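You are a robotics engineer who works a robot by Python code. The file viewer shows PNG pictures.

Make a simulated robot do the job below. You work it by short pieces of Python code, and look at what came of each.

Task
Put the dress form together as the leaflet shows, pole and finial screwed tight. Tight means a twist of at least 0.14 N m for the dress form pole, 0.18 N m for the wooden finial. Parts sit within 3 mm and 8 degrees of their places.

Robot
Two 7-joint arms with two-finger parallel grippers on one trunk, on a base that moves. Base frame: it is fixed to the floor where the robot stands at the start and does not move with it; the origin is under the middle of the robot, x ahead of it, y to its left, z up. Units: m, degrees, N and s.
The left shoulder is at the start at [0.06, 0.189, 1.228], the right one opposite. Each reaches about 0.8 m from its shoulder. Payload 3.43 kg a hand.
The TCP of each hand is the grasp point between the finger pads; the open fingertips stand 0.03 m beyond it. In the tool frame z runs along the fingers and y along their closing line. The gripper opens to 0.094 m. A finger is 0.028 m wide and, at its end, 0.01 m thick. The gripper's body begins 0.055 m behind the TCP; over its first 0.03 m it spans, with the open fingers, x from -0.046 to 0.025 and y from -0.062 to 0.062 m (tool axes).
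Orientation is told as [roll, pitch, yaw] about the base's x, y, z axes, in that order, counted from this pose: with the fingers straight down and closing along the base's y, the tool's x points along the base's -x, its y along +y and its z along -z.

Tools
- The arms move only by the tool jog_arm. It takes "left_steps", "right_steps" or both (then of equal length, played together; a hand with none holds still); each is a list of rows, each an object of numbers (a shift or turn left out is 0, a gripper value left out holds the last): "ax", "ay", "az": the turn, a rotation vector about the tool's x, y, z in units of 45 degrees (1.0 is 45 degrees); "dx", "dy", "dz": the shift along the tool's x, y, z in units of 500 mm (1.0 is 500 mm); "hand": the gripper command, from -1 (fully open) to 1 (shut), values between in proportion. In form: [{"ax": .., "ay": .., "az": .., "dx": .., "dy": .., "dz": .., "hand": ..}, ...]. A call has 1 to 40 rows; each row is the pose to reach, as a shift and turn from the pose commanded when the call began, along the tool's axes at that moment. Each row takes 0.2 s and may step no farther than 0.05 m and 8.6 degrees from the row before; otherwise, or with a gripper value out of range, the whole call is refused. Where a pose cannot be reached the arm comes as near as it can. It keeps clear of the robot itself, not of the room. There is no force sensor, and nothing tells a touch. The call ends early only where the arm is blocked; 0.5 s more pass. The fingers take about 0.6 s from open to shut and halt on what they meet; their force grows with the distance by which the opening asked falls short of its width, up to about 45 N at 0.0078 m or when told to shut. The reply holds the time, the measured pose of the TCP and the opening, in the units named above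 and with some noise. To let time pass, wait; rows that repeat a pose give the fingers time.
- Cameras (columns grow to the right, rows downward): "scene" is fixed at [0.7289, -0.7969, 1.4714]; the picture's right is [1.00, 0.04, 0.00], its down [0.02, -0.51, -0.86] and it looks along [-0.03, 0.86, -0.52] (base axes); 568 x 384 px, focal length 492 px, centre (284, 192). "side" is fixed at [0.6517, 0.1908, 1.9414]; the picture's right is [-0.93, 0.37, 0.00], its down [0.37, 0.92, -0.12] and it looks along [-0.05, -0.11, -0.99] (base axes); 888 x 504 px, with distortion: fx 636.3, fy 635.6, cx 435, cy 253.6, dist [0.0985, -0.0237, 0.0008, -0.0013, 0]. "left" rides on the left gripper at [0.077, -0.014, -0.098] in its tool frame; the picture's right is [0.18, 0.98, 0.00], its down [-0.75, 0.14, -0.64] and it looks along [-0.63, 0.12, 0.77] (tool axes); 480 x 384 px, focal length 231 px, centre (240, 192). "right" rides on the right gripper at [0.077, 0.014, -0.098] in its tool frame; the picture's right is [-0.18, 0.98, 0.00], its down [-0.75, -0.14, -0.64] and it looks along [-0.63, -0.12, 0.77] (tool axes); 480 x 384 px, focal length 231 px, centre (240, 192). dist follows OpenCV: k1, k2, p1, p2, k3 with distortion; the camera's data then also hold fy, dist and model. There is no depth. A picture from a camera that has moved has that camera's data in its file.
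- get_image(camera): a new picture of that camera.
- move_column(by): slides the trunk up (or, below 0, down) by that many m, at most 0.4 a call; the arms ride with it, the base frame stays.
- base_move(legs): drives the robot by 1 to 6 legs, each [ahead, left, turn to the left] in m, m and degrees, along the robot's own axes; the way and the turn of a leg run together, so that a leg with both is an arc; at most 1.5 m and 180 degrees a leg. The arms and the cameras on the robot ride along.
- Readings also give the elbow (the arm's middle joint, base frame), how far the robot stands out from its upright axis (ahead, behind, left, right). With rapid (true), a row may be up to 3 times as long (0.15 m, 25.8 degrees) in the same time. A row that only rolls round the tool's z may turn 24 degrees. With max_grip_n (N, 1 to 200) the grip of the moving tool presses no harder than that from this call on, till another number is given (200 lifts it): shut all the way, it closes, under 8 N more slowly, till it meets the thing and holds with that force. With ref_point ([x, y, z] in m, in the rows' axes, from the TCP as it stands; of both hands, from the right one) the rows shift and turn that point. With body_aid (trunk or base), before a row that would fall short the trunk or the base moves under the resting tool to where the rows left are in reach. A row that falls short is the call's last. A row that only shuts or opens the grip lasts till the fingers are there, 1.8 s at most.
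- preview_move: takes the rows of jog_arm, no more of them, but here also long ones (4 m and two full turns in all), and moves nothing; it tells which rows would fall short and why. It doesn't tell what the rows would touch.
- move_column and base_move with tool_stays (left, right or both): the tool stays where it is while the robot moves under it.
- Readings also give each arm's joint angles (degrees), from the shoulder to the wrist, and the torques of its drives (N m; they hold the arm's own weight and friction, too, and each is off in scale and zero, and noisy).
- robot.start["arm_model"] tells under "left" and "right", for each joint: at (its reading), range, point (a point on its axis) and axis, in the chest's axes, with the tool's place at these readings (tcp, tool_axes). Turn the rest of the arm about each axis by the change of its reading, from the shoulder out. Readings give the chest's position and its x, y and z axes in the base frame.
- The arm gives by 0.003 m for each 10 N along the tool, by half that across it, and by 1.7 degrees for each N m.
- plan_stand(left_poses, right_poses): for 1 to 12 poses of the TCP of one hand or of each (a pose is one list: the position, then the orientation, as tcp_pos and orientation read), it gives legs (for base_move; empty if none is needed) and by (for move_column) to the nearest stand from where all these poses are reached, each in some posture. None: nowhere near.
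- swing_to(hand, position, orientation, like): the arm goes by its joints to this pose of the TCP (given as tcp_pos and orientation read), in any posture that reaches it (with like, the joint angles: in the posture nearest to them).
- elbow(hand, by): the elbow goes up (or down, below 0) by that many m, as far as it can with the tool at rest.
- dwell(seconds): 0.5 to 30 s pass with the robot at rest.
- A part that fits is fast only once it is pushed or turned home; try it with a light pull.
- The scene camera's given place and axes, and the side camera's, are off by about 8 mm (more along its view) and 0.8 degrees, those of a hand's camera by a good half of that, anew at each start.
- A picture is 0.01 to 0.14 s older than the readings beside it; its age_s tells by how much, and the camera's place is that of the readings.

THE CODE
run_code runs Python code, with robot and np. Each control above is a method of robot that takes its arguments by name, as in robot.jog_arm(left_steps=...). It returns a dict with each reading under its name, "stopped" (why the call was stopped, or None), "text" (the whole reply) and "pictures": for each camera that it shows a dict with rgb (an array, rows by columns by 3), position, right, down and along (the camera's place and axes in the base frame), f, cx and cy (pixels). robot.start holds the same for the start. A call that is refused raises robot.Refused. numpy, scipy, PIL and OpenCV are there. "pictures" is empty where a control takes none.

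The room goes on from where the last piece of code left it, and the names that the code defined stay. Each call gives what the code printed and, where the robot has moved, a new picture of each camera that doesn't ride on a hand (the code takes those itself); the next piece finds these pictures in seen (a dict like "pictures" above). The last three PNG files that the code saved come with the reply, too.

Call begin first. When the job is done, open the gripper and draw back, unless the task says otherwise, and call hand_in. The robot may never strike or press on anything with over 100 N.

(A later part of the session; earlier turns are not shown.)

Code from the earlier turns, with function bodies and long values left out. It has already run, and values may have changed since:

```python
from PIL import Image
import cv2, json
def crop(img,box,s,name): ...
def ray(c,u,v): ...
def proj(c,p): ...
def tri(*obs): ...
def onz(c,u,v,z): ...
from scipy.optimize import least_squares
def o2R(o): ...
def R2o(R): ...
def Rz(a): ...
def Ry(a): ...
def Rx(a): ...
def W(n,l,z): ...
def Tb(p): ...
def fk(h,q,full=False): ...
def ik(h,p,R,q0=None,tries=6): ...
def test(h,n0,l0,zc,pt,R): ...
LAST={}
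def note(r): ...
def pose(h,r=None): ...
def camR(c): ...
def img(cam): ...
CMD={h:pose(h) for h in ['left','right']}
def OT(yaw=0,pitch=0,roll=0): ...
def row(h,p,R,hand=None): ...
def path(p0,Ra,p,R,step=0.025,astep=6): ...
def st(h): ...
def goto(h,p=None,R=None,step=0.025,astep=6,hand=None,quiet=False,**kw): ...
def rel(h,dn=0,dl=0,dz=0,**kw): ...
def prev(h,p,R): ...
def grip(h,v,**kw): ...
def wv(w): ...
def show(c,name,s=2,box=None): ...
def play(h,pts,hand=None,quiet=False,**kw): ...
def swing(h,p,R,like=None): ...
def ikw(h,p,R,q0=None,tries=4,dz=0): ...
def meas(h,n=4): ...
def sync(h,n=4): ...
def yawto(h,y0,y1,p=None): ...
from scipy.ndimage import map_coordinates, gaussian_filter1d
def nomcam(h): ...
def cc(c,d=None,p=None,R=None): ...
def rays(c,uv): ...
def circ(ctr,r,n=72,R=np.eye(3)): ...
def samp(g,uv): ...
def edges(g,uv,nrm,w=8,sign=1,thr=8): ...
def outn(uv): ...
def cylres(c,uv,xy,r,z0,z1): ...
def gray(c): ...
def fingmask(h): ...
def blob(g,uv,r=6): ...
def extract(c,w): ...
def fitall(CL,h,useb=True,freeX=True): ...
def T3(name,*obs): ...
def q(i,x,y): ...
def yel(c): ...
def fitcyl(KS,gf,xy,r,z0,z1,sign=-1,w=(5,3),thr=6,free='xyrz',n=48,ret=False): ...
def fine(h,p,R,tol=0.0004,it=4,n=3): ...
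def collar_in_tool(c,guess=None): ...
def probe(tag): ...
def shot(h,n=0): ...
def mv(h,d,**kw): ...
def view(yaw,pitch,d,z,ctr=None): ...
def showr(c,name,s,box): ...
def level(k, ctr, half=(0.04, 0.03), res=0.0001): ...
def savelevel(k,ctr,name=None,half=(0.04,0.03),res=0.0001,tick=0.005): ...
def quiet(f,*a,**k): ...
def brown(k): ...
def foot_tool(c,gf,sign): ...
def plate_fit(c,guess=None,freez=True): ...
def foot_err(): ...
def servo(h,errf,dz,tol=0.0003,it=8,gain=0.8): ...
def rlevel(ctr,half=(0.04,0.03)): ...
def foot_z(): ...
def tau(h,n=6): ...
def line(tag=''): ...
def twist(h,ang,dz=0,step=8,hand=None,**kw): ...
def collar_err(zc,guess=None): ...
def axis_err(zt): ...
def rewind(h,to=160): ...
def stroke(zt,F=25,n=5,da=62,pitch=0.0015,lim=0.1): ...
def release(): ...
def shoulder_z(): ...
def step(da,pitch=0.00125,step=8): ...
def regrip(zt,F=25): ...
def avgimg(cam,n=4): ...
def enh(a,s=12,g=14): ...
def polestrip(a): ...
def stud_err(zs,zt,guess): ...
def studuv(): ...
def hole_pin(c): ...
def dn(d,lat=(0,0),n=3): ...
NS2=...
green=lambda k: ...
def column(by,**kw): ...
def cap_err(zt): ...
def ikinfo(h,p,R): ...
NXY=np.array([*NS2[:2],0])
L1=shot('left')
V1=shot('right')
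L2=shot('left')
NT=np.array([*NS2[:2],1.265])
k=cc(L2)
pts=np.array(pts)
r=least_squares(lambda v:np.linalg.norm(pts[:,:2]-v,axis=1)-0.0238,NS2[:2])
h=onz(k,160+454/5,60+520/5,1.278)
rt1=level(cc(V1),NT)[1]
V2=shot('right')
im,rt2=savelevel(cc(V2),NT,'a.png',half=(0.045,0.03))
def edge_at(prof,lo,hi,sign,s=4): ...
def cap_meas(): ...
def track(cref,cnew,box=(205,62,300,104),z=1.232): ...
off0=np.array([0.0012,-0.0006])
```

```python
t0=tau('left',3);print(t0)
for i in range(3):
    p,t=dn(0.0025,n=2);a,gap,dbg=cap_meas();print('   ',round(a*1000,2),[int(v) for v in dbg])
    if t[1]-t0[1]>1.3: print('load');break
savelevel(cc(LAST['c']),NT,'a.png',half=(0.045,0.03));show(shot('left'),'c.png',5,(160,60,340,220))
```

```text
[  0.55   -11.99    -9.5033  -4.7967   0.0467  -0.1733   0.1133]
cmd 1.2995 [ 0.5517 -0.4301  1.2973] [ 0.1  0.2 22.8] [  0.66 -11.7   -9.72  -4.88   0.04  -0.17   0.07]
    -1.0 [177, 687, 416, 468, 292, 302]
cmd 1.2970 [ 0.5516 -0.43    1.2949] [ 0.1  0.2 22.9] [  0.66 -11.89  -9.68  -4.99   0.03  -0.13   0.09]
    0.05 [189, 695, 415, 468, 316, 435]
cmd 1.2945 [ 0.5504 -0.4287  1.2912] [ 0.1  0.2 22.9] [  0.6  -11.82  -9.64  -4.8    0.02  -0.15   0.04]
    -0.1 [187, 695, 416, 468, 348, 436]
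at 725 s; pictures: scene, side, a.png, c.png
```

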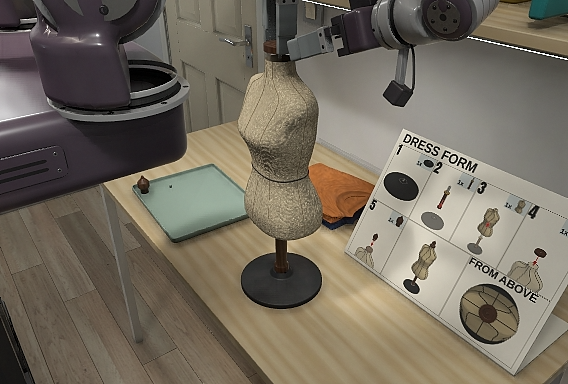

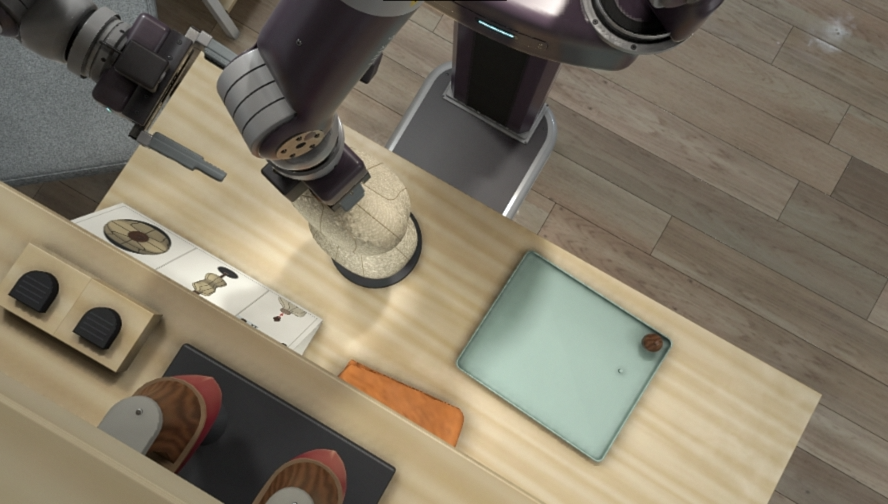

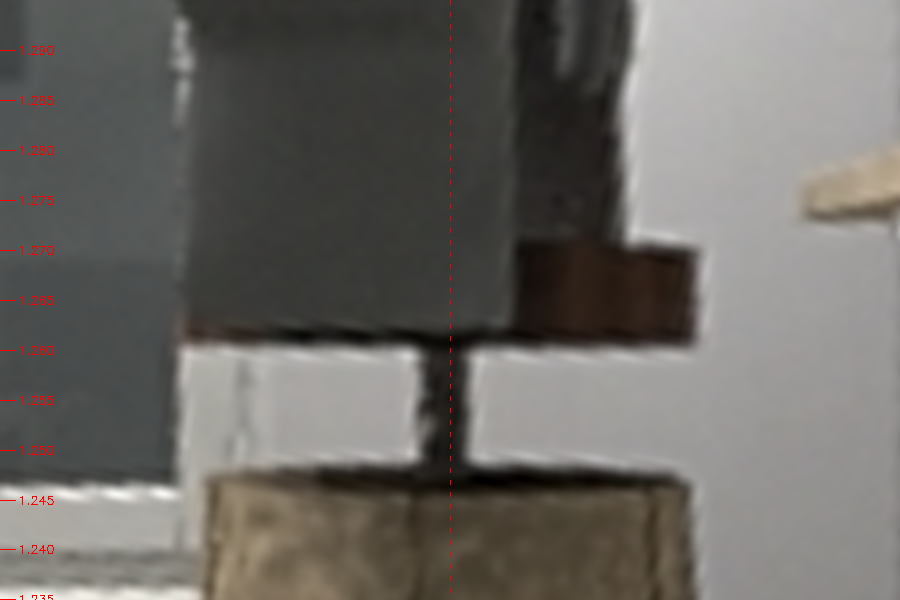

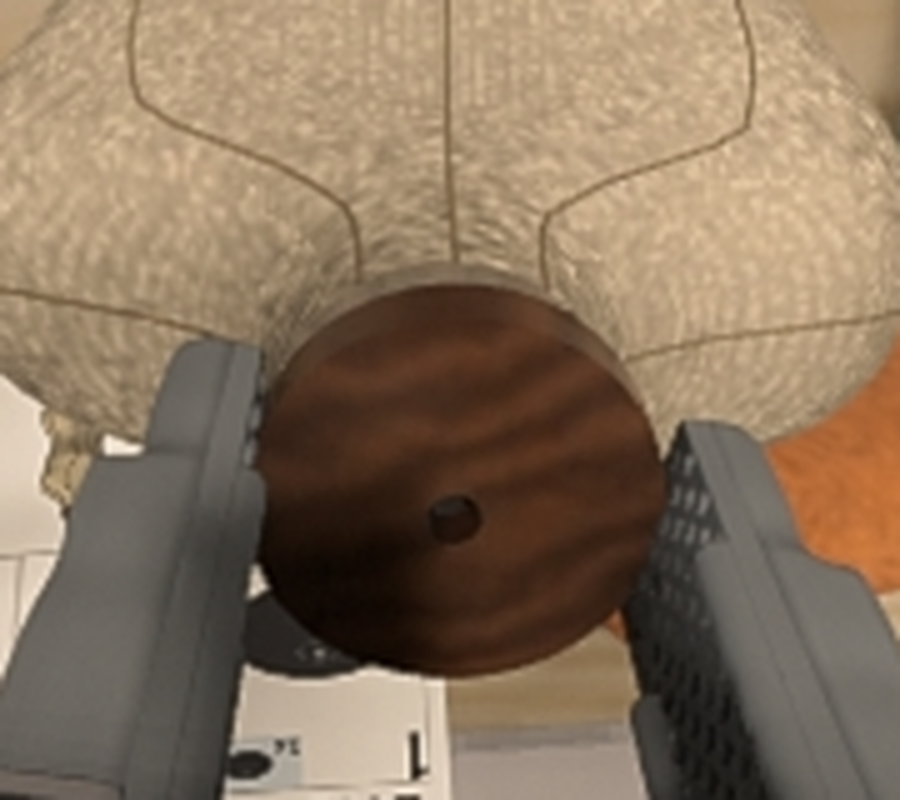

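```python
for d in (0.004,0.004,0.003,0.0015,0.001,0.001):
    p,t=dn(d,lat=(0.0002,0),n=3)
    if t[1]-t0[1]>0.7 and t[2]-t0[2]>0.5: print('load');break
savelevel(cc(shot('right')),NT,'a.png',half=(0.045,0.03));show(shot('left'),'c.png',5,(160,60,340,220))
```

```text
cmd 1.2905 [ 0.5514 -0.4295  1.2883] [ 0.1  0.2 22.9] [  0.5  -12.12  -9.45  -4.84   0.04  -0.16   0.08]
cmd 1.2865 [ 0.5518 -0.4292  1.2849] [ 0.1  0.2 22.9] [  0.67 -12.05  -9.6   -4.61  -0.01  -0.12   0.08]
cmd 1.2835 [ 0.552  -0.4296  1.2809] [ 0.1  0.2 22.9] [  0.68 -11.99  -9.69  -4.71   0.04  -0.13   0.08]
cmd 1.2820 [ 0.5516 -0.429   1.2813] [ 0.1  0.2 22.8] [  0.49 -12.24  -9.53  -4.63   0.03  -0.18   0.05]
cmd 1.2810 [ 0.5525 -0.4305  1.2795] [ 0.1  0.2 22.8] [  0.43 -11.89  -9.31  -4.56   0.    -0.14   0.07]
cmd 1.2800 [ 0.5528 -0.4309  1.2794] [ 0.   0.1 22.8] [  0.67 -11.32  -8.74  -4.15   0.01  -0.19   0.07]
at 738 s; pictures: scene, side, a.png, c.png
```

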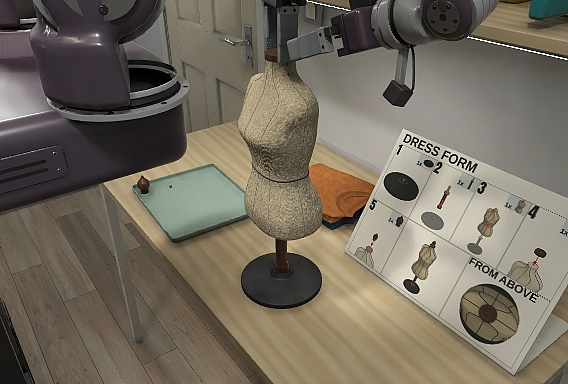

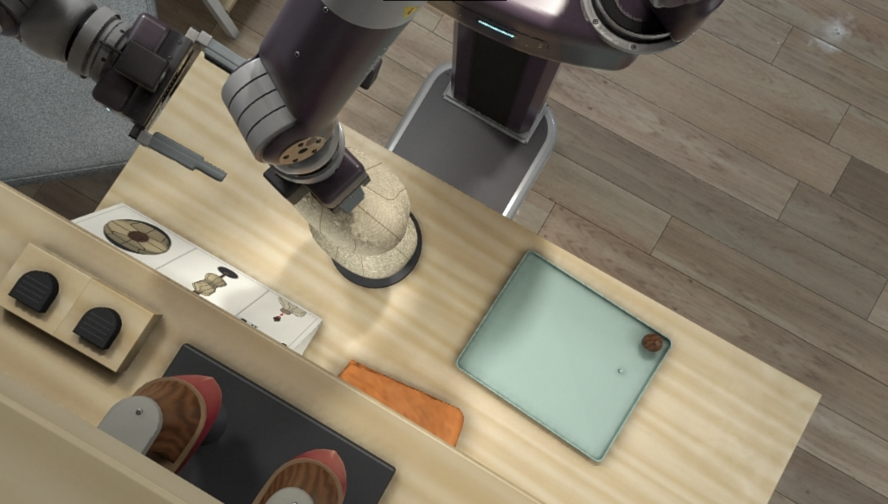

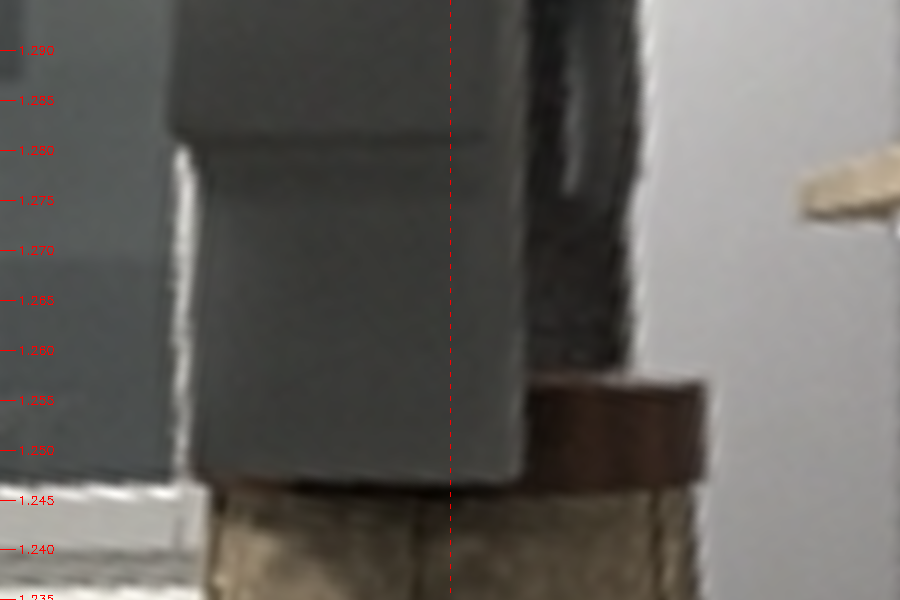

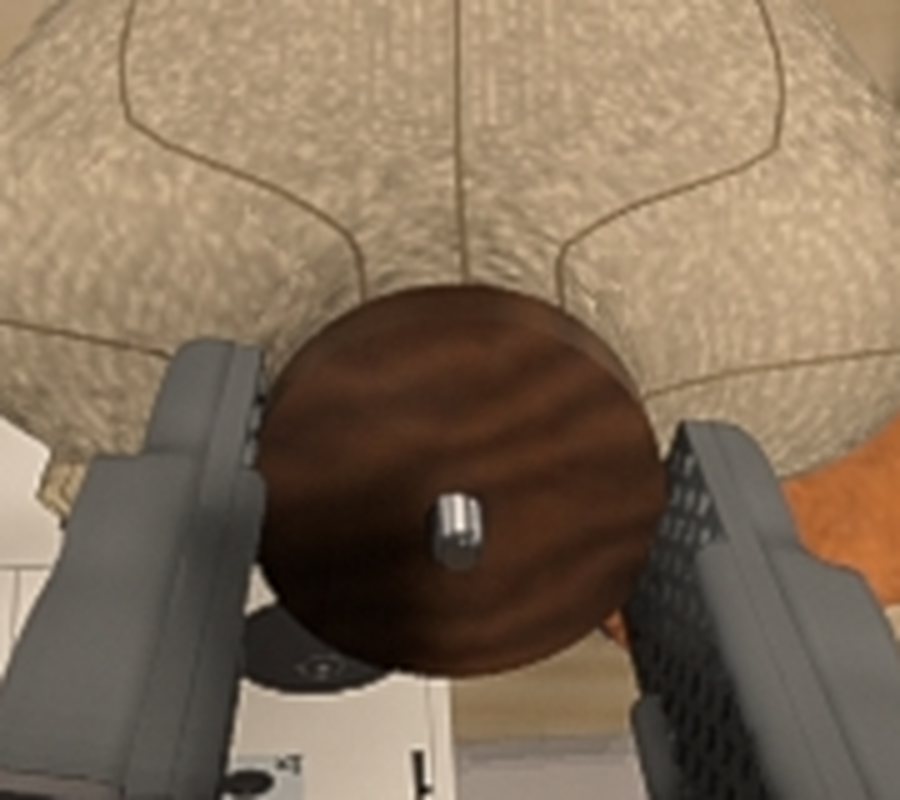

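```python
grip('left',wv(0.062),quiet=True);grip('left',wv(0.075),max_grip_n=200,quiet=True)
goto('left',CMD['left'][0]+[0,0,0.05],step=0.012)
N5=shot('left');savelevel(cc(shot('right')),NT,'a.png',half=(0.045,0.03))
goto('right',*view(88,72,0.19,1.295))
sync('left',1)
goto('left',W(0.53,-0.17,1.33),OT(-45))
goto('left',W(0.48,0.03,1.15),OT(-45))
column(-0.11)
FIN=W(0.4628,0.0793,0)
goto('left',W(0.50,0.03,0.90),OT(-45));F0=shot('left')
goto('left',FIN+[0,0,0.885],OT(-45));F1=shot('left')
yawto('left',-45,45);F2=shot('left');yawto('left',45,-45)
Image.fromarray(np.hstack([c['rgb'][0:200,150:330] for c in (F0,F1,F2)])).resize((540*3,600),Image.LANCZOS).save('b.png')
x=fitcyl([cc(F1),cc(F2)],green,FIN[:2],0.0156,0.8124,0.8164,sign=1)
```

```text
left t 741.2 T [ 0.5517 -0.4301  1.3268] err mm [-0.3 -1.6 -3.2] rot [ 0.6 -0.1 -0. ] w 0.0749 q [-30.6, 11.0, 22.8, 97.3, -0.8, 49.1, 16.1] tau [1.04, -11.24, -9.86, -5.53, 0.04, -0.13, 0.03]
right t 743.7 T [ 0.5458 -0.6217  1.296 ] err mm [ 0.2 -1.9  1. ] rot [0.1 0.2 0.4] w 0.0943 q [32.2, 30.5, 30.8, 97.4, -124.5, -83.5, 18.4] tau [-0.41, -11.73, -7.72, -1.77, 0.37, -1.1, -0.03]
left t 747.4 T [ 0.5315 -0.1678  1.3298] err mm [ 1.5  2.2 -0.2] rot [-0.4 -0.2 -0.1] w 0.0749 q [14.0, -0.8, 25.9, 110.4, 0.5, 44.4, -59.5] tau [-0.03, -8.42, -9.01, -5.11, -0.03, -0.21, 0.1]
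left t 750.6 T [0.4845 0.0321 1.1476] err mm [ 4.5  2.1 -2.4] rot [-0.3 -0.1 -0. ] w 0.0749 q [47.1, 29.5, 35.7, 91.9, 0.9, 22.9, -92.9] tau [0.55, -14.39, -9.44, -3.17, 0.03, -0.21, 0.12]
chest [0.397, -0.235, 1.3105] [0.485  0.0322 1.0405] [ 0.5452 -0.6178  1.1859]
left t 757.1 T [0.4981 0.0321 0.9   ] err mm [-1.9  2.1  0. ] rot [-0.2 -0.1 -0.1] w 0.0749 q [45.5, 54.9, 37.3, 74.6, 0.9, 13.3, -91.4] tau [0.49, -15.97, -8.25, -2.43, -0.01, -0.25, 0.05]
left t 758.7 T [0.4626 0.0797 0.8825] err mm [-0.2  0.4 -2.5] rot [-0.   0.  -0.2] w 0.0749 q [53.9, 59.9, 35.4, 69.7, -0.1, 15.0, -99.0] tau [0.18, -17.01, -8.17, -2.22, 0.09, -0.2, -0.03]
cyl [0.4624 0.0801 0.8122] r 0.0156 n [38, 37] med 0.22
at 763 s; pictures: scene, side, a.png, b.png
```

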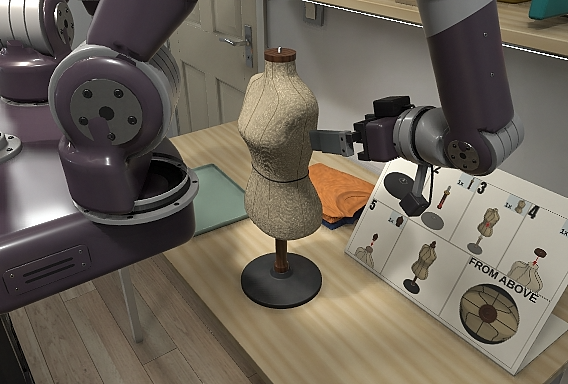

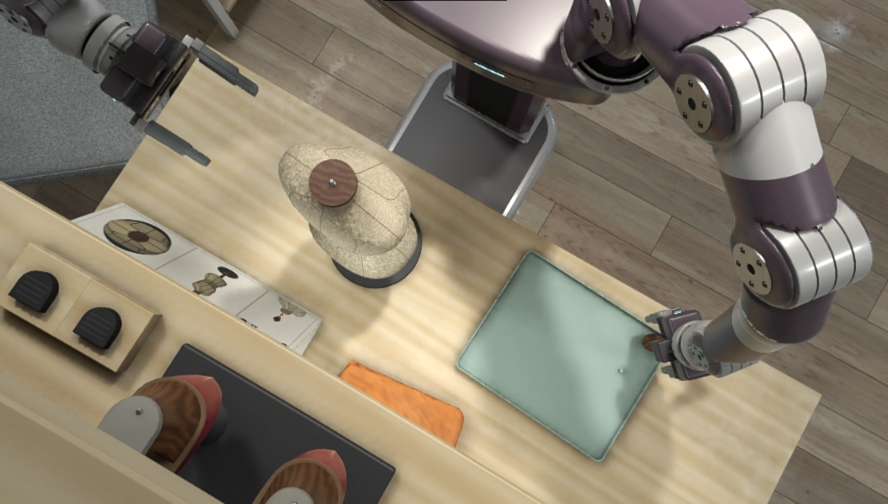

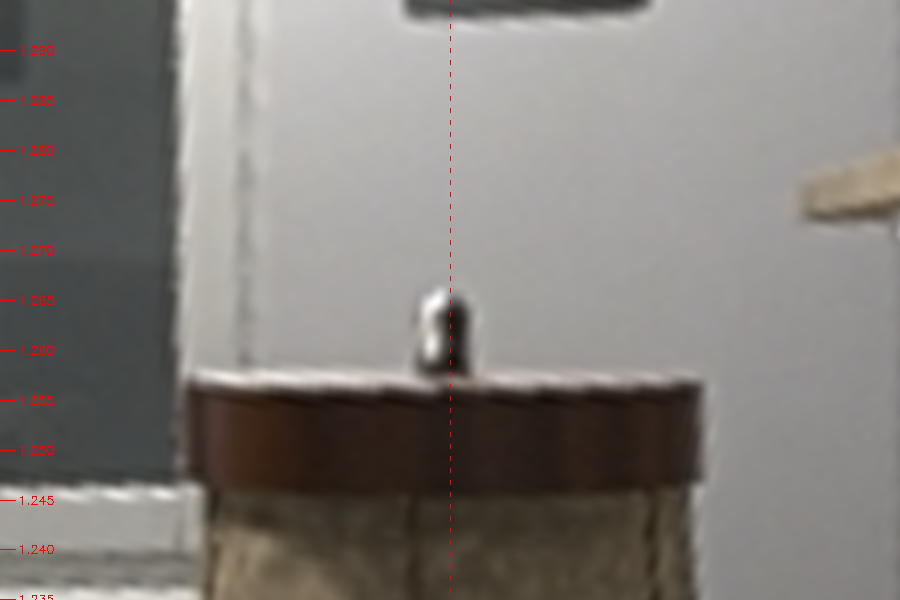

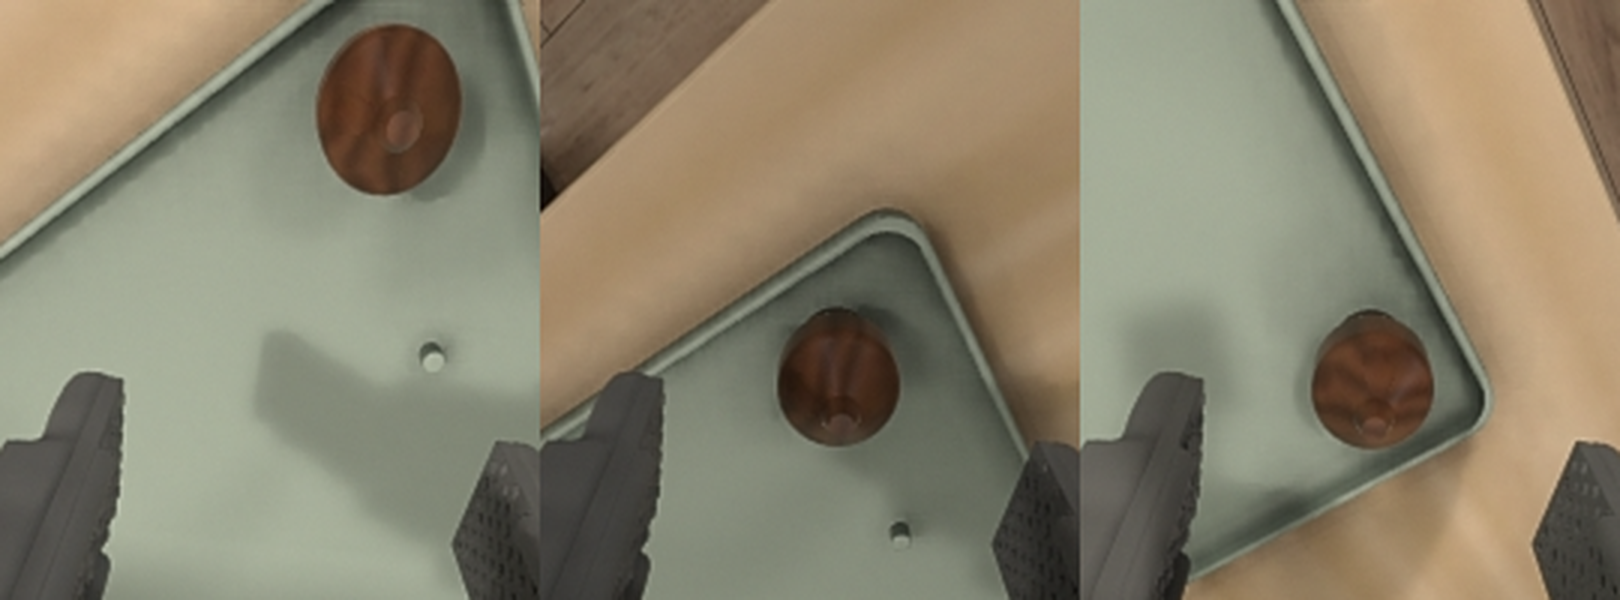

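```python
FIN=W(0.4626,0.0797,0)
def brownm(k):
    a=k['rgb'].astype(float);return 100*(a[...,1]-a[...,0])/(a.sum(2)+20)
def fin_fit(c):
    k=cc(c);x,E=quiet(fitcyl,[k],brownm,FIN[:2],0.0158,0.8122,0.8162,sign=1,w=(7,4),thr=0.8,free='xyr',ret=True)
    if len(E[0])<25: show(c,'a.png',2);raise RuntimeError('finial not seen')
    return x
grip('left',wv(0.055),quiet=True)
goto('left',FIN+[0,0,0.831],step=0.01)
FS=[];y=-45
for y1 in (-45,45,135,45,-45):
    if y1!=y:yawto('left',y,y1)
    y=y1;c=shot('left');x=fin_fit(c);FS.append((c,x));print(y,Tb([*x[:2],0]),round(x[2],4),Tb(c['p']))
Image.fromarray(np.hstack([c['rgb'][90:220,190:310] for c,x in FS[:3]])).resize((360*5,650),Image.LANCZOS).save('b.png')
```

```text
left t 765.1 T [0.4599 0.0796 0.8286] err mm [-2.7 -0.1 -2.4] rot [ 0.3  0.1 -0.3] w 0.0547 q [54.0, 70.8, 33.7, 61.4, -1.0, 13.9, -98.3] tau [0.26, -16.63, -8.01, -2.61, -0.09, -0.26, 0.09]
-45 [0.4623 0.0802 0.    ] 0.0149 [0.4596 0.0792 0.8291]
45 [0.4629 0.0808 0.    ] 0.0154 [0.4623 0.0792 0.8299]
135 [0.4622 0.0796 0.    ] 0.0151 [0.4616 0.0793 0.8299]
45 [0.4628 0.0807 0.    ] 0.0153 [0.4625 0.0797 0.829 ]
-45 [0.4626 0.0807 0.    ] 0.0148 [0.4617 0.0807 0.829 ]
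at 774 s; pictures: scene, side, b.png
```

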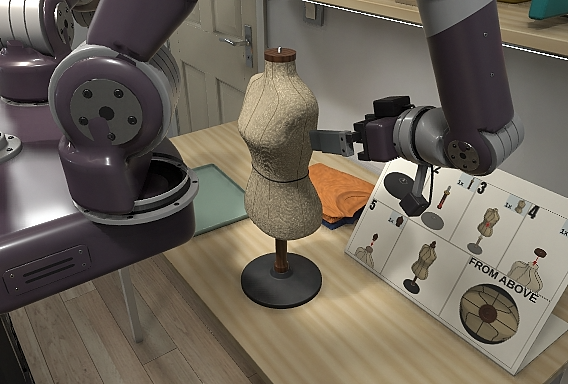

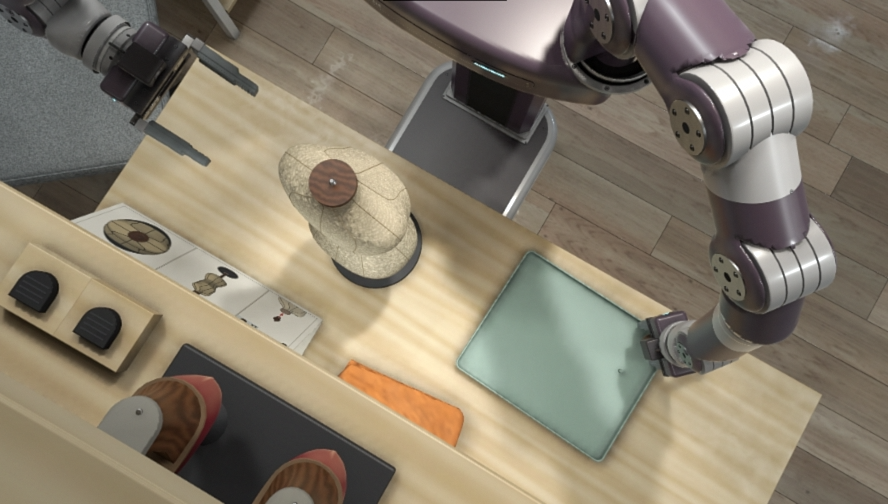

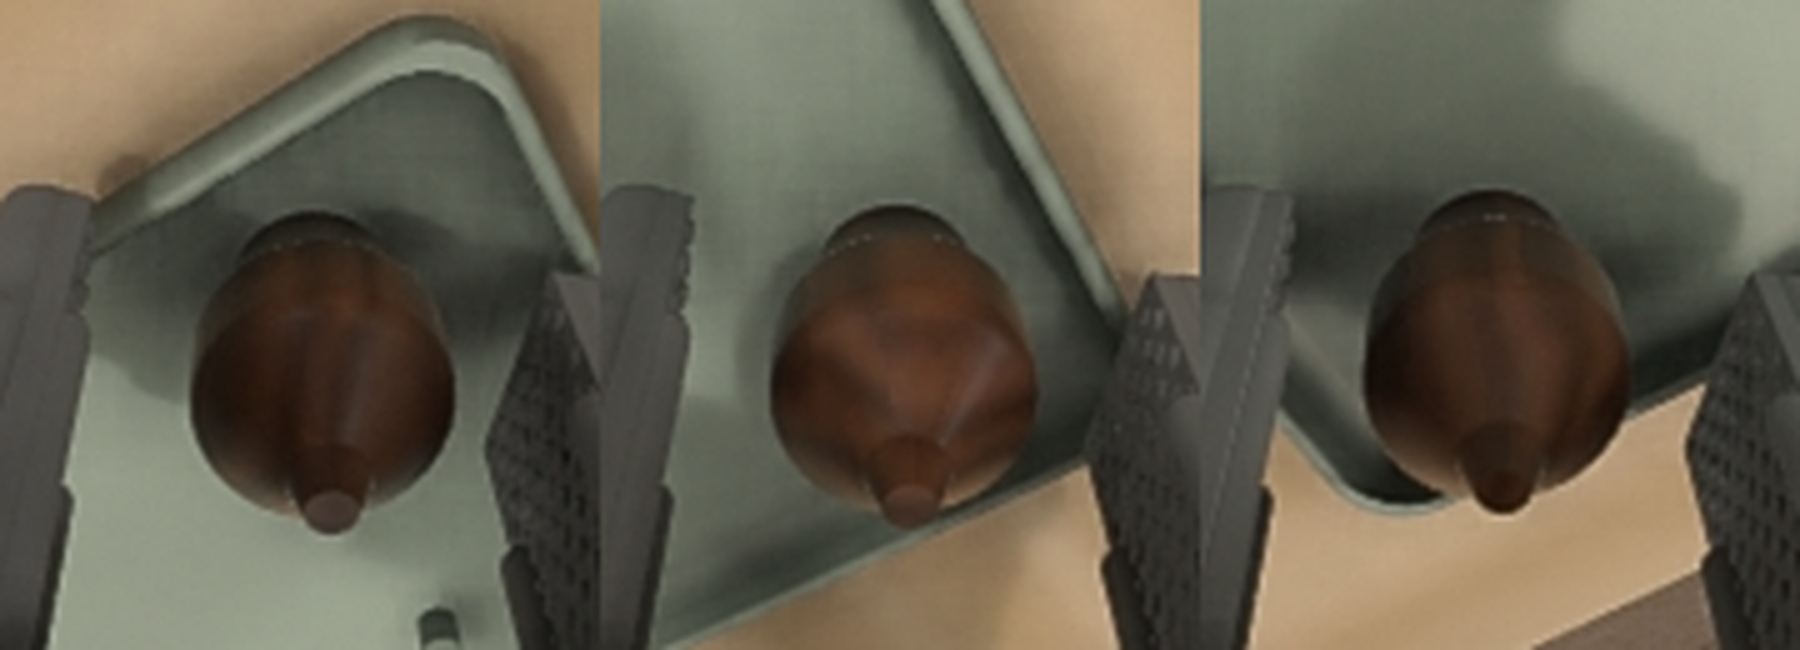

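```python
def fin_err(zt):
    c=shot('left');x=fin_fit(c);x[:2]+=W(0.0001,-0.0003,0)[:2]
    return np.r_[c['p'][:2]-x[:2],c['p'][2]-zt],c
e,cpre=servo('left',lambda:fin_err(0.829),0,0.00035,9,gain=0.7)
grip('left',wv(0.038),quiet=True);grip('left',1,max_grip_n=12);grip('left',1,max_grip_n=30)
c1=shot('left')
rel('left',dz=0.04,step=0.006)
c2=shot('left')
Image.fromarray(np.hstack([c['rgb'][90:220,190:310] for c in (cpre,c1,c2)])).resize((360*5,650),Image.LANCZOS).save('b.png')
```

```text
[-0.9   0.11  0.02] [ 0.29  0.19 -7.08]
[-1.21  0.29 -0.03] [ 0.29  0.19 -7.08]
[-0.36  0.28  0.2 ] [ 0.27  0.16 -7.13]
[-0.16 -0.07 -0.2 ] [ 0.27  0.16 -7.13]
left t 779.0 T [0.4639 0.0803 0.8289] err mm [-0.5  1.1 -2. ] rot [ 0.2  0.1 -0.1] w 0.0308 q [53.7, 71.4, 32.8, 61.4, -0.7, 14.2, -98.0] tau [0.54, -16.23, -8.19, -2.83, 0.07, -0.17, 0.03]
left t 779.9 T [0.4633 0.0799 0.8282] err mm [-1.1  0.6 -2.7] rot [ 0.1  0.1 -0.1] w 0.0304 q [53.7, 71.5, 32.7, 61.2, -0.8, 14.5, -98.0] tau [0.56, -16.72, -7.95, -2.56, -0.03, -0.18, 0.14]
left t 782.3 T [0.4622 0.0802 0.8688] err mm [-2.1  0.9 -2.1] rot [0.1 0.1 0. ] w 0.0304 q [53.8, 62.7, 34.6, 68.0, -0.9, 14.7, -97.9] tau [0.57, -16.4, -8.22, -2.4, 0.13, -0.26, 0.02]
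at 783 s; pictures: scene, side, b.png
```

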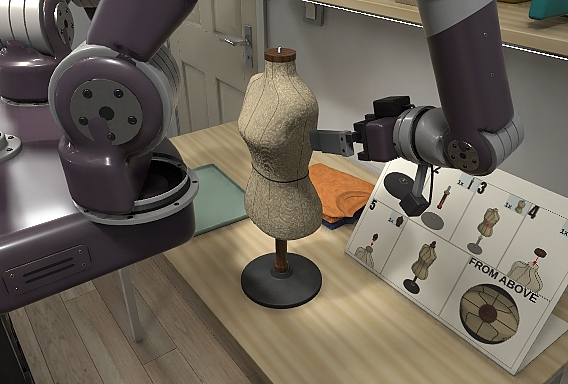

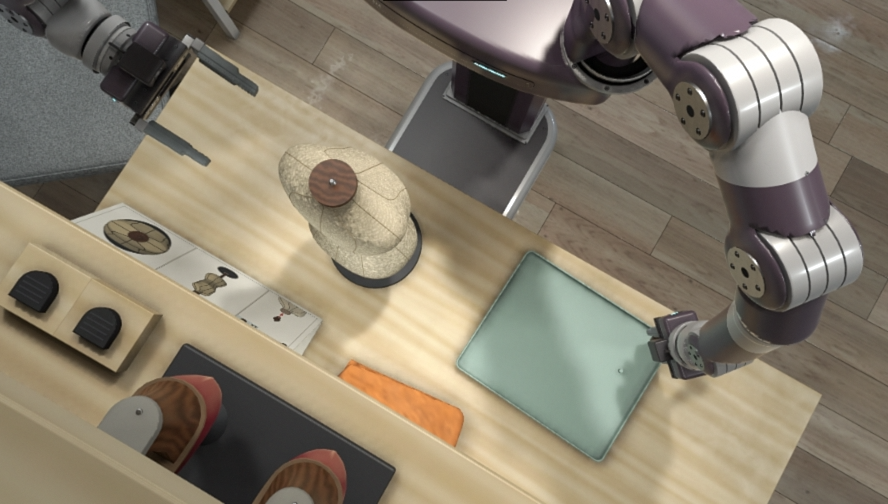

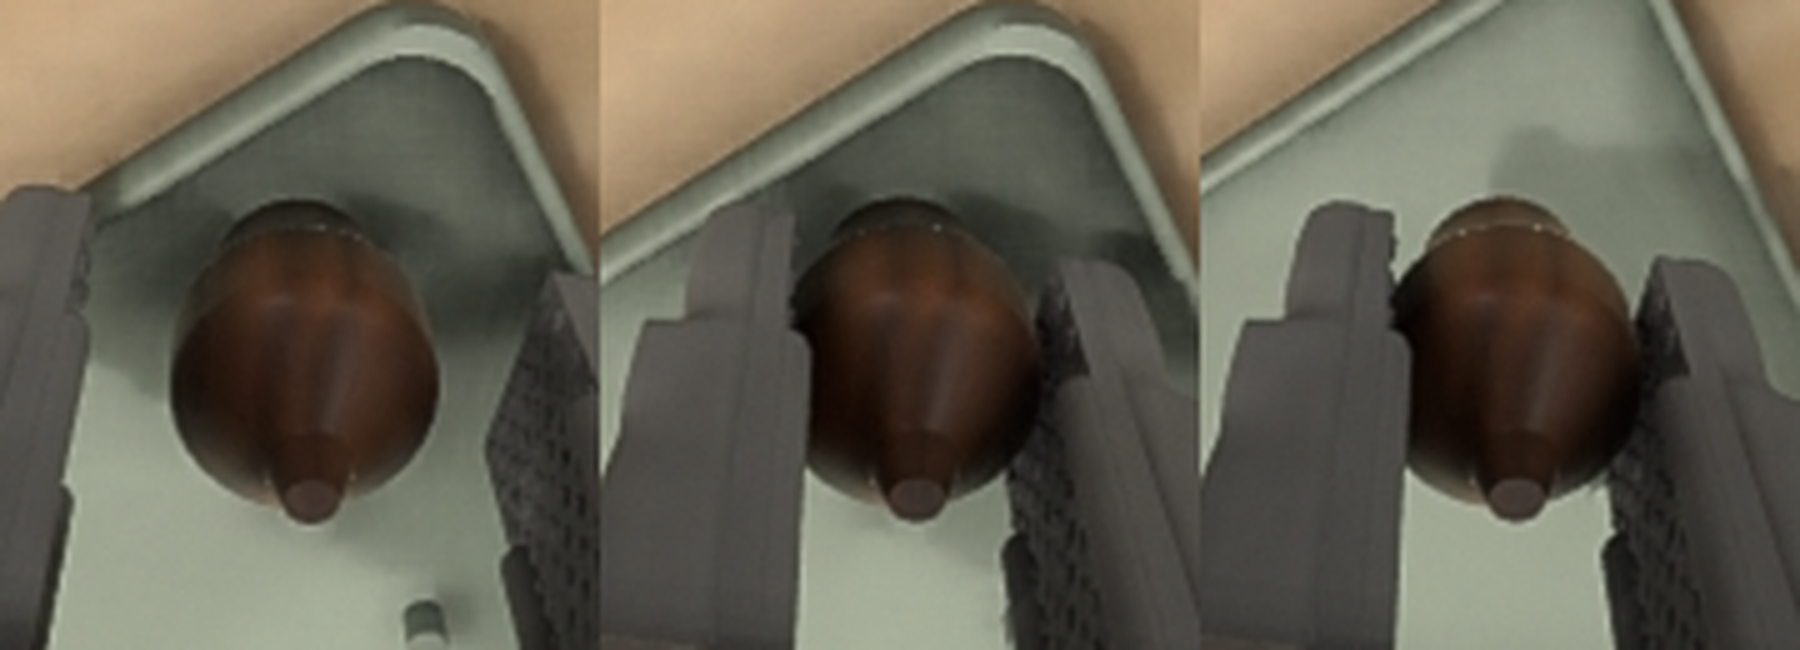

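```python
FREF=c2
goto('left',W(0.49,0.03,1.12))
column(0.11)
goto('left',W(0.54,-0.17,1.34),OT(-20))
goto('right',*view(92,68,0.12,1.295))
goto('left',NXY+[0,0,1.335],OT(0))
yawto('left',0,125)
goto('left',NXY+[0,0,1.316],step=0.006)
V1=shot('right');L2=shot('left')
savelevel(cc(V1),NT+[0,0,0.012],'a.png',half=(0.045,0.035));show(L2,'c.png',5,(160,60,340,220))
```

```text
left t 785.9 T [0.4883 0.0285 1.1168] err mm [-1.7 -1.5 -3.2] rot [ 0.2  0.1 -0. ] w 0.0304 q [46.0, 20.0, 31.0, 96.5, -0.4, 32.5, -90.7] tau [1.27, -13.12, -9.4, -4.07, 0.03, -0.13, 0.02]
chest [0.3968, -0.2357, 1.4136] [0.488  0.0292 1.2265] [ 0.5459 -0.6191  1.2955]
left t 793.5 T [ 0.5412 -0.1717  1.3418] err mm [ 1.2 -1.7  1.8] rot [-0.1  0.3  0. ] w 0.0304 q [12.7, -0.1, 24.9, 107.8, 0.1, 47.6, -32.7] tau [0.29, -8.75, -8.86, -4.99, -0.02, -0.07, 0.05]
right t 794.6 T [ 0.5567 -0.5515  1.2932] err mm [ 0.3 -1.7 -1.8] rot [-0.1  0.1 -0.3] w 0.0943 q [20.1, 26.6, 31.6, 100.8, -117.9, -76.9, 20.0] tau [0.18, -11.0, -7.76, -2.16, 0.42, -1.11, -0.07]
left t 797.8 T [ 0.5506 -0.4322  1.3395] err mm [-2.2 -2.7  4.5] rot [-0.2  0.1 -0.2] w 0.0304 q [-30.3, 9.8, 22.4, 96.7, 0.3, 51.0, 30.0] tau [0.49, -11.31, -9.53, -5.42, -0.05, -0.19, 0.11]
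left t 801.4 T [ 0.554  -0.4309  1.3156] err mm [ 1.2 -1.5 -0.4] rot [-0.1  0.2 -0.3] w 0.0304 q [-30.1, 11.4, 24.3, 97.0, 0.3, 47.3, 154.6] tau [0.48, -12.27, -9.71, -5.08, 0.04, -0.19, 0.06]
at 802 s; pictures: scene, side, a.png, c.png
```

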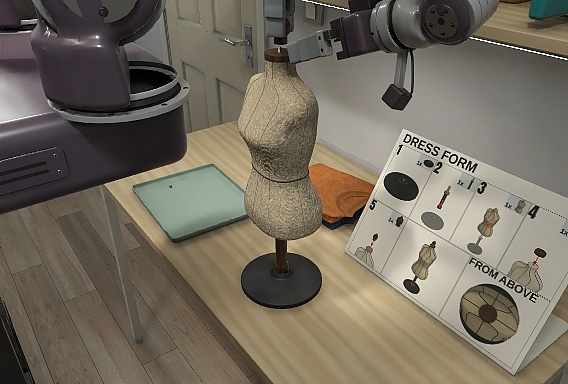

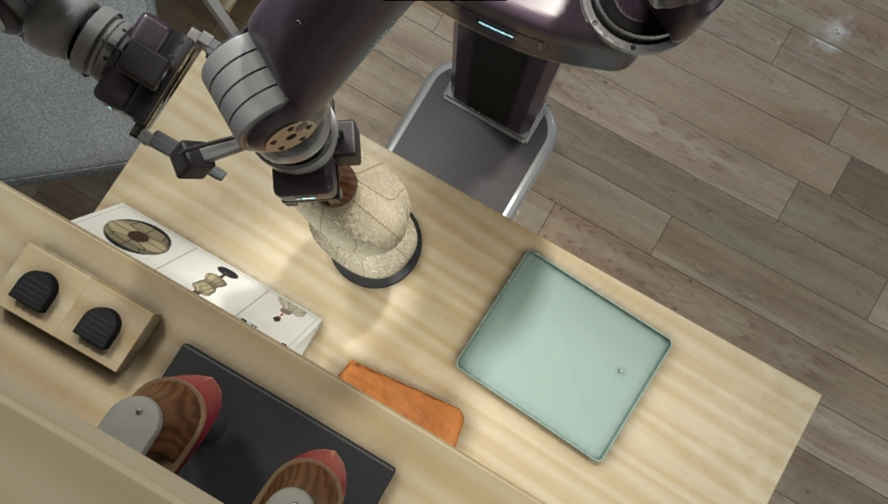

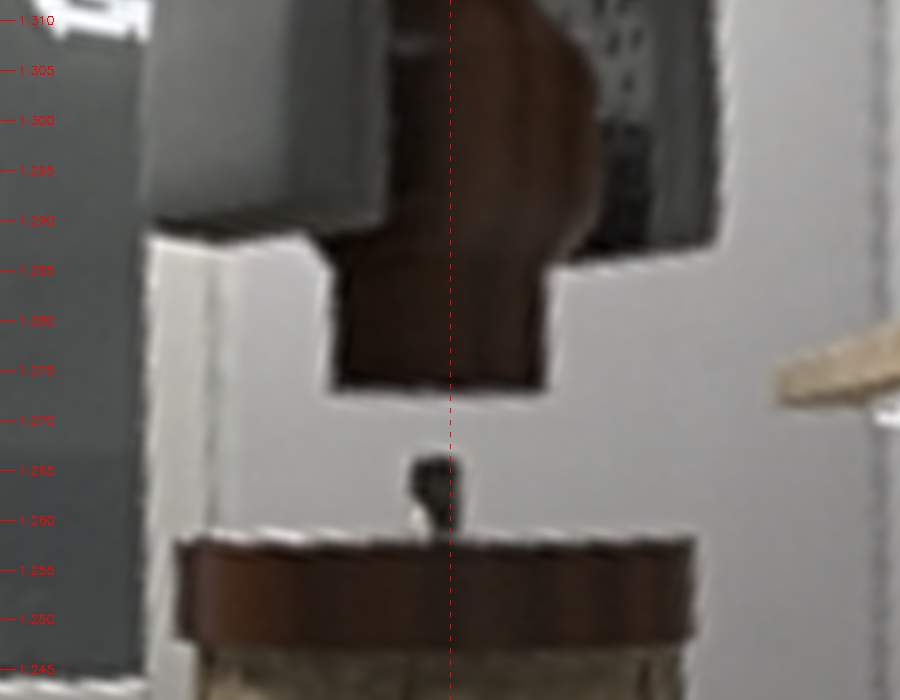

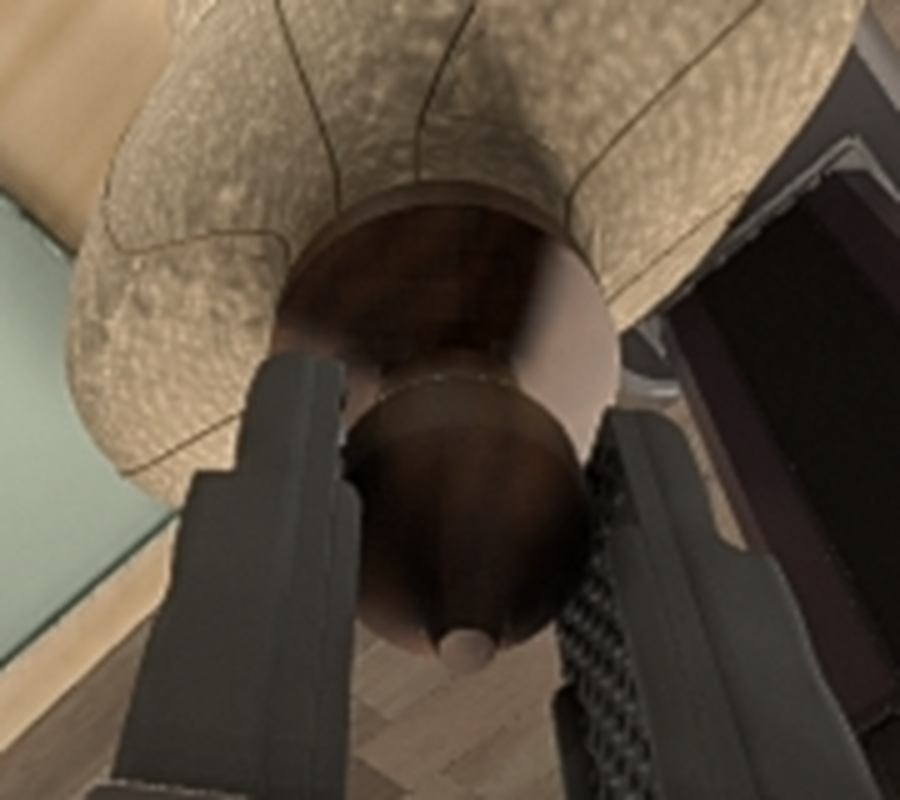

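```python
NT2=NT+[0,0,0.012]
def fin_meas(c=None):
    c=shot('right') if c is None else c
    im,rt=level(cc(c),NT2,(0.045,0.035));g=im.astype(float).mean(2);LAST['c']=c
    yb=edge_at(g[:,480:530].mean(1),330,520,1)
    pr=g[yb-70:yb-15].mean(0);L=edge_at(pr,280,390,-1);Rr=edge_at(pr,500,610,1)
    pr=g[565:610].mean(0);cl_=edge_at(pr,140,225,-1);cr_=edge_at(pr,660,760,1)
    pr=g[470:500].mean(0);sl=edge_at(pr,380,445,-1);sr=edge_at(pr,440,500,1)
    yc=edge_at(g[:,580:660].mean(1),500,580,-1)
    return ((L+Rr)/2-(cl_+cr_)/2)*1e-4,((L+Rr)/2-(sl+sr)/2)*1e-4,(yc-yb)*1e-4,rt,[int(v) for v in (L,Rr,cl_,cr_,sl,sr,yb,yc)]
def capfit(c,z0=1.247,guess=None):
    k=cc(c);g=green(k);x=np.array(NS2[:2] if guess is None else guess[:2])
    for w in (6,3):
        uv=proj(k,circ([*x,z0+0.005],0.026,96));nr=outn(uv);sel=nr[:,1]<0.0
        e=edges(g,uv[sel],nr[sel],w,1,6)
        r=least_squares(lambda v:cylres(k,e,v,0.026,z0,z0+0.010),x,loss='cauchy',f_scale=.3,x_scale=.001);x=r.x
    return x,np.median(np.abs(r.fun)),len(e)
m1=fin_meas(V1);print(m1)
x,md,n=capfit(L2);print('left cam foot-cap',Tb(L2['p']+L2['R']@[0,0,0.0435]-[*x,1.257])*1000,md,n)
goto('right',*view(60,66,0.11,1.295),quiet=True)
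m2=fin_meas();print(m2);savelevel(cc(LAST['c']),NT2,'a.png',half=(0.045,0.035))
print(Tb([*np.linalg.solve(np.array([m1[3][:2],m2[3][:2]]),[m1[0],m2[0]]),0])*1000)
```

```text
(np.float64(0.0004), np.float64(0.00035), np.float64(0.0146), array([0.8113, 0.5846, 0.    ]), [331, 546, 175, 694, 411, 459, 394, 540])
left cam foot-cap [ 1.0007 -0.9518 16.3927] 0.13504626466038566 42
(np.float64(0.0008), np.float64(5e-05), np.float64(0.0154), array([0.9976, 0.0689, 0.    ]), [346, 557, 184, 703, 439, 463, 408, 562])
[ 0.3674 -0.8868  0.    ]
at 804 s; pictures: scene, side, a.png
```

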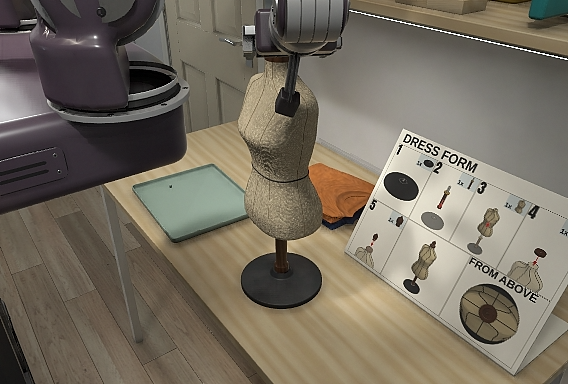

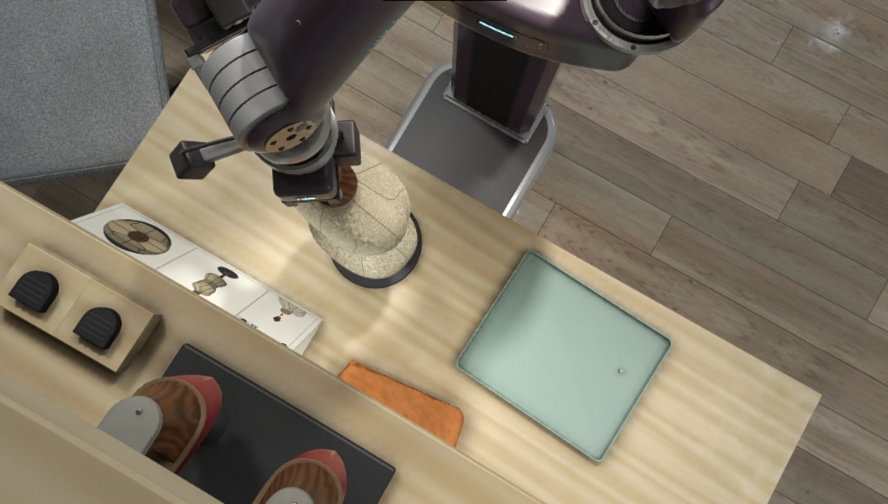

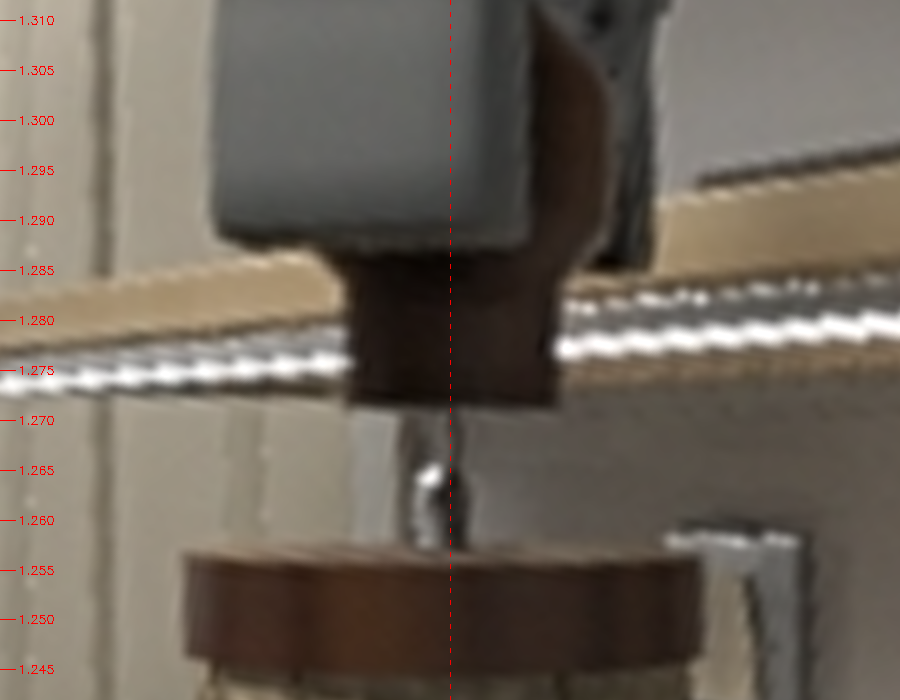

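```python
VA,VB=view(92,68,0.12,1.295),view(60,66,0.11,1.295)
cur='B'
def two():
    global cur
    a=fin_meas();goto('right',*(VA if cur=='B' else VB),quiet=True);b=fin_meas();cur='A' if cur=='B' else 'B'
    o=Tb([*np.linalg.solve(np.array([a[3][:2],b[3][:2]]),[a[0],b[0]]),0])-[0.00005,0.0004,0]
    gap=(a if cur=='B' else b)[2]
    c=shot('left');x,md,n=capfit(c);lc=Tb(c['p']+c['R']@[0,0,0.0435]-[*x,1.257])*1000
    print('off',np.round(o*1000,2),'gap to cap',gap,'leftcam',np.round(lc-[0.65,0.35,0],2),a[4],b[4]);return o,gap,(lc-[0.65,0.35,0])/1000
mv('left',W(-0.0003,0.0011,-0.0042))
for i in range(5):
    o,gap,lc=two();o=np.array([0.7*o[0]+0.3*lc[0],0.5*o[1]+0.5*lc[1]])
    if np.abs(o).max()<0.0004:break
    mv('left',W(-o[0]*.7,-o[1]*.7,0))
if cur=='B':goto('right',*VA,quiet=True);cur='A'
print(fin_meas());savelevel(cc(LAST['c']),NT2,'a.png',half=(0.045,0.035));
```

```text
off [-0.    1.01  0.  ] gap to cap 0.0109 leftcam [-0.5   0.81 10.94] [330, 541, 183, 703, 416, 465, 447, 562] [326, 539, 173, 692, 410, 456, 441, 550]
off [0.33 0.44 0.  ] gap to cap 0.0112 leftcam [-0.13  0.13 11.83] [331, 544, 175, 693, 411, 459, 438, 550] [337, 551, 184, 707, 405, 470, 430, 554]
(np.float64(0.00035), np.float64(0.00030000000000000003), np.float64(0.0118), array([0.8046, 0.5939, 0.    ]), [337, 551, 182, 699, 417, 465, 423, 541])
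at 814 s; pictures: scene, side, a.png
```

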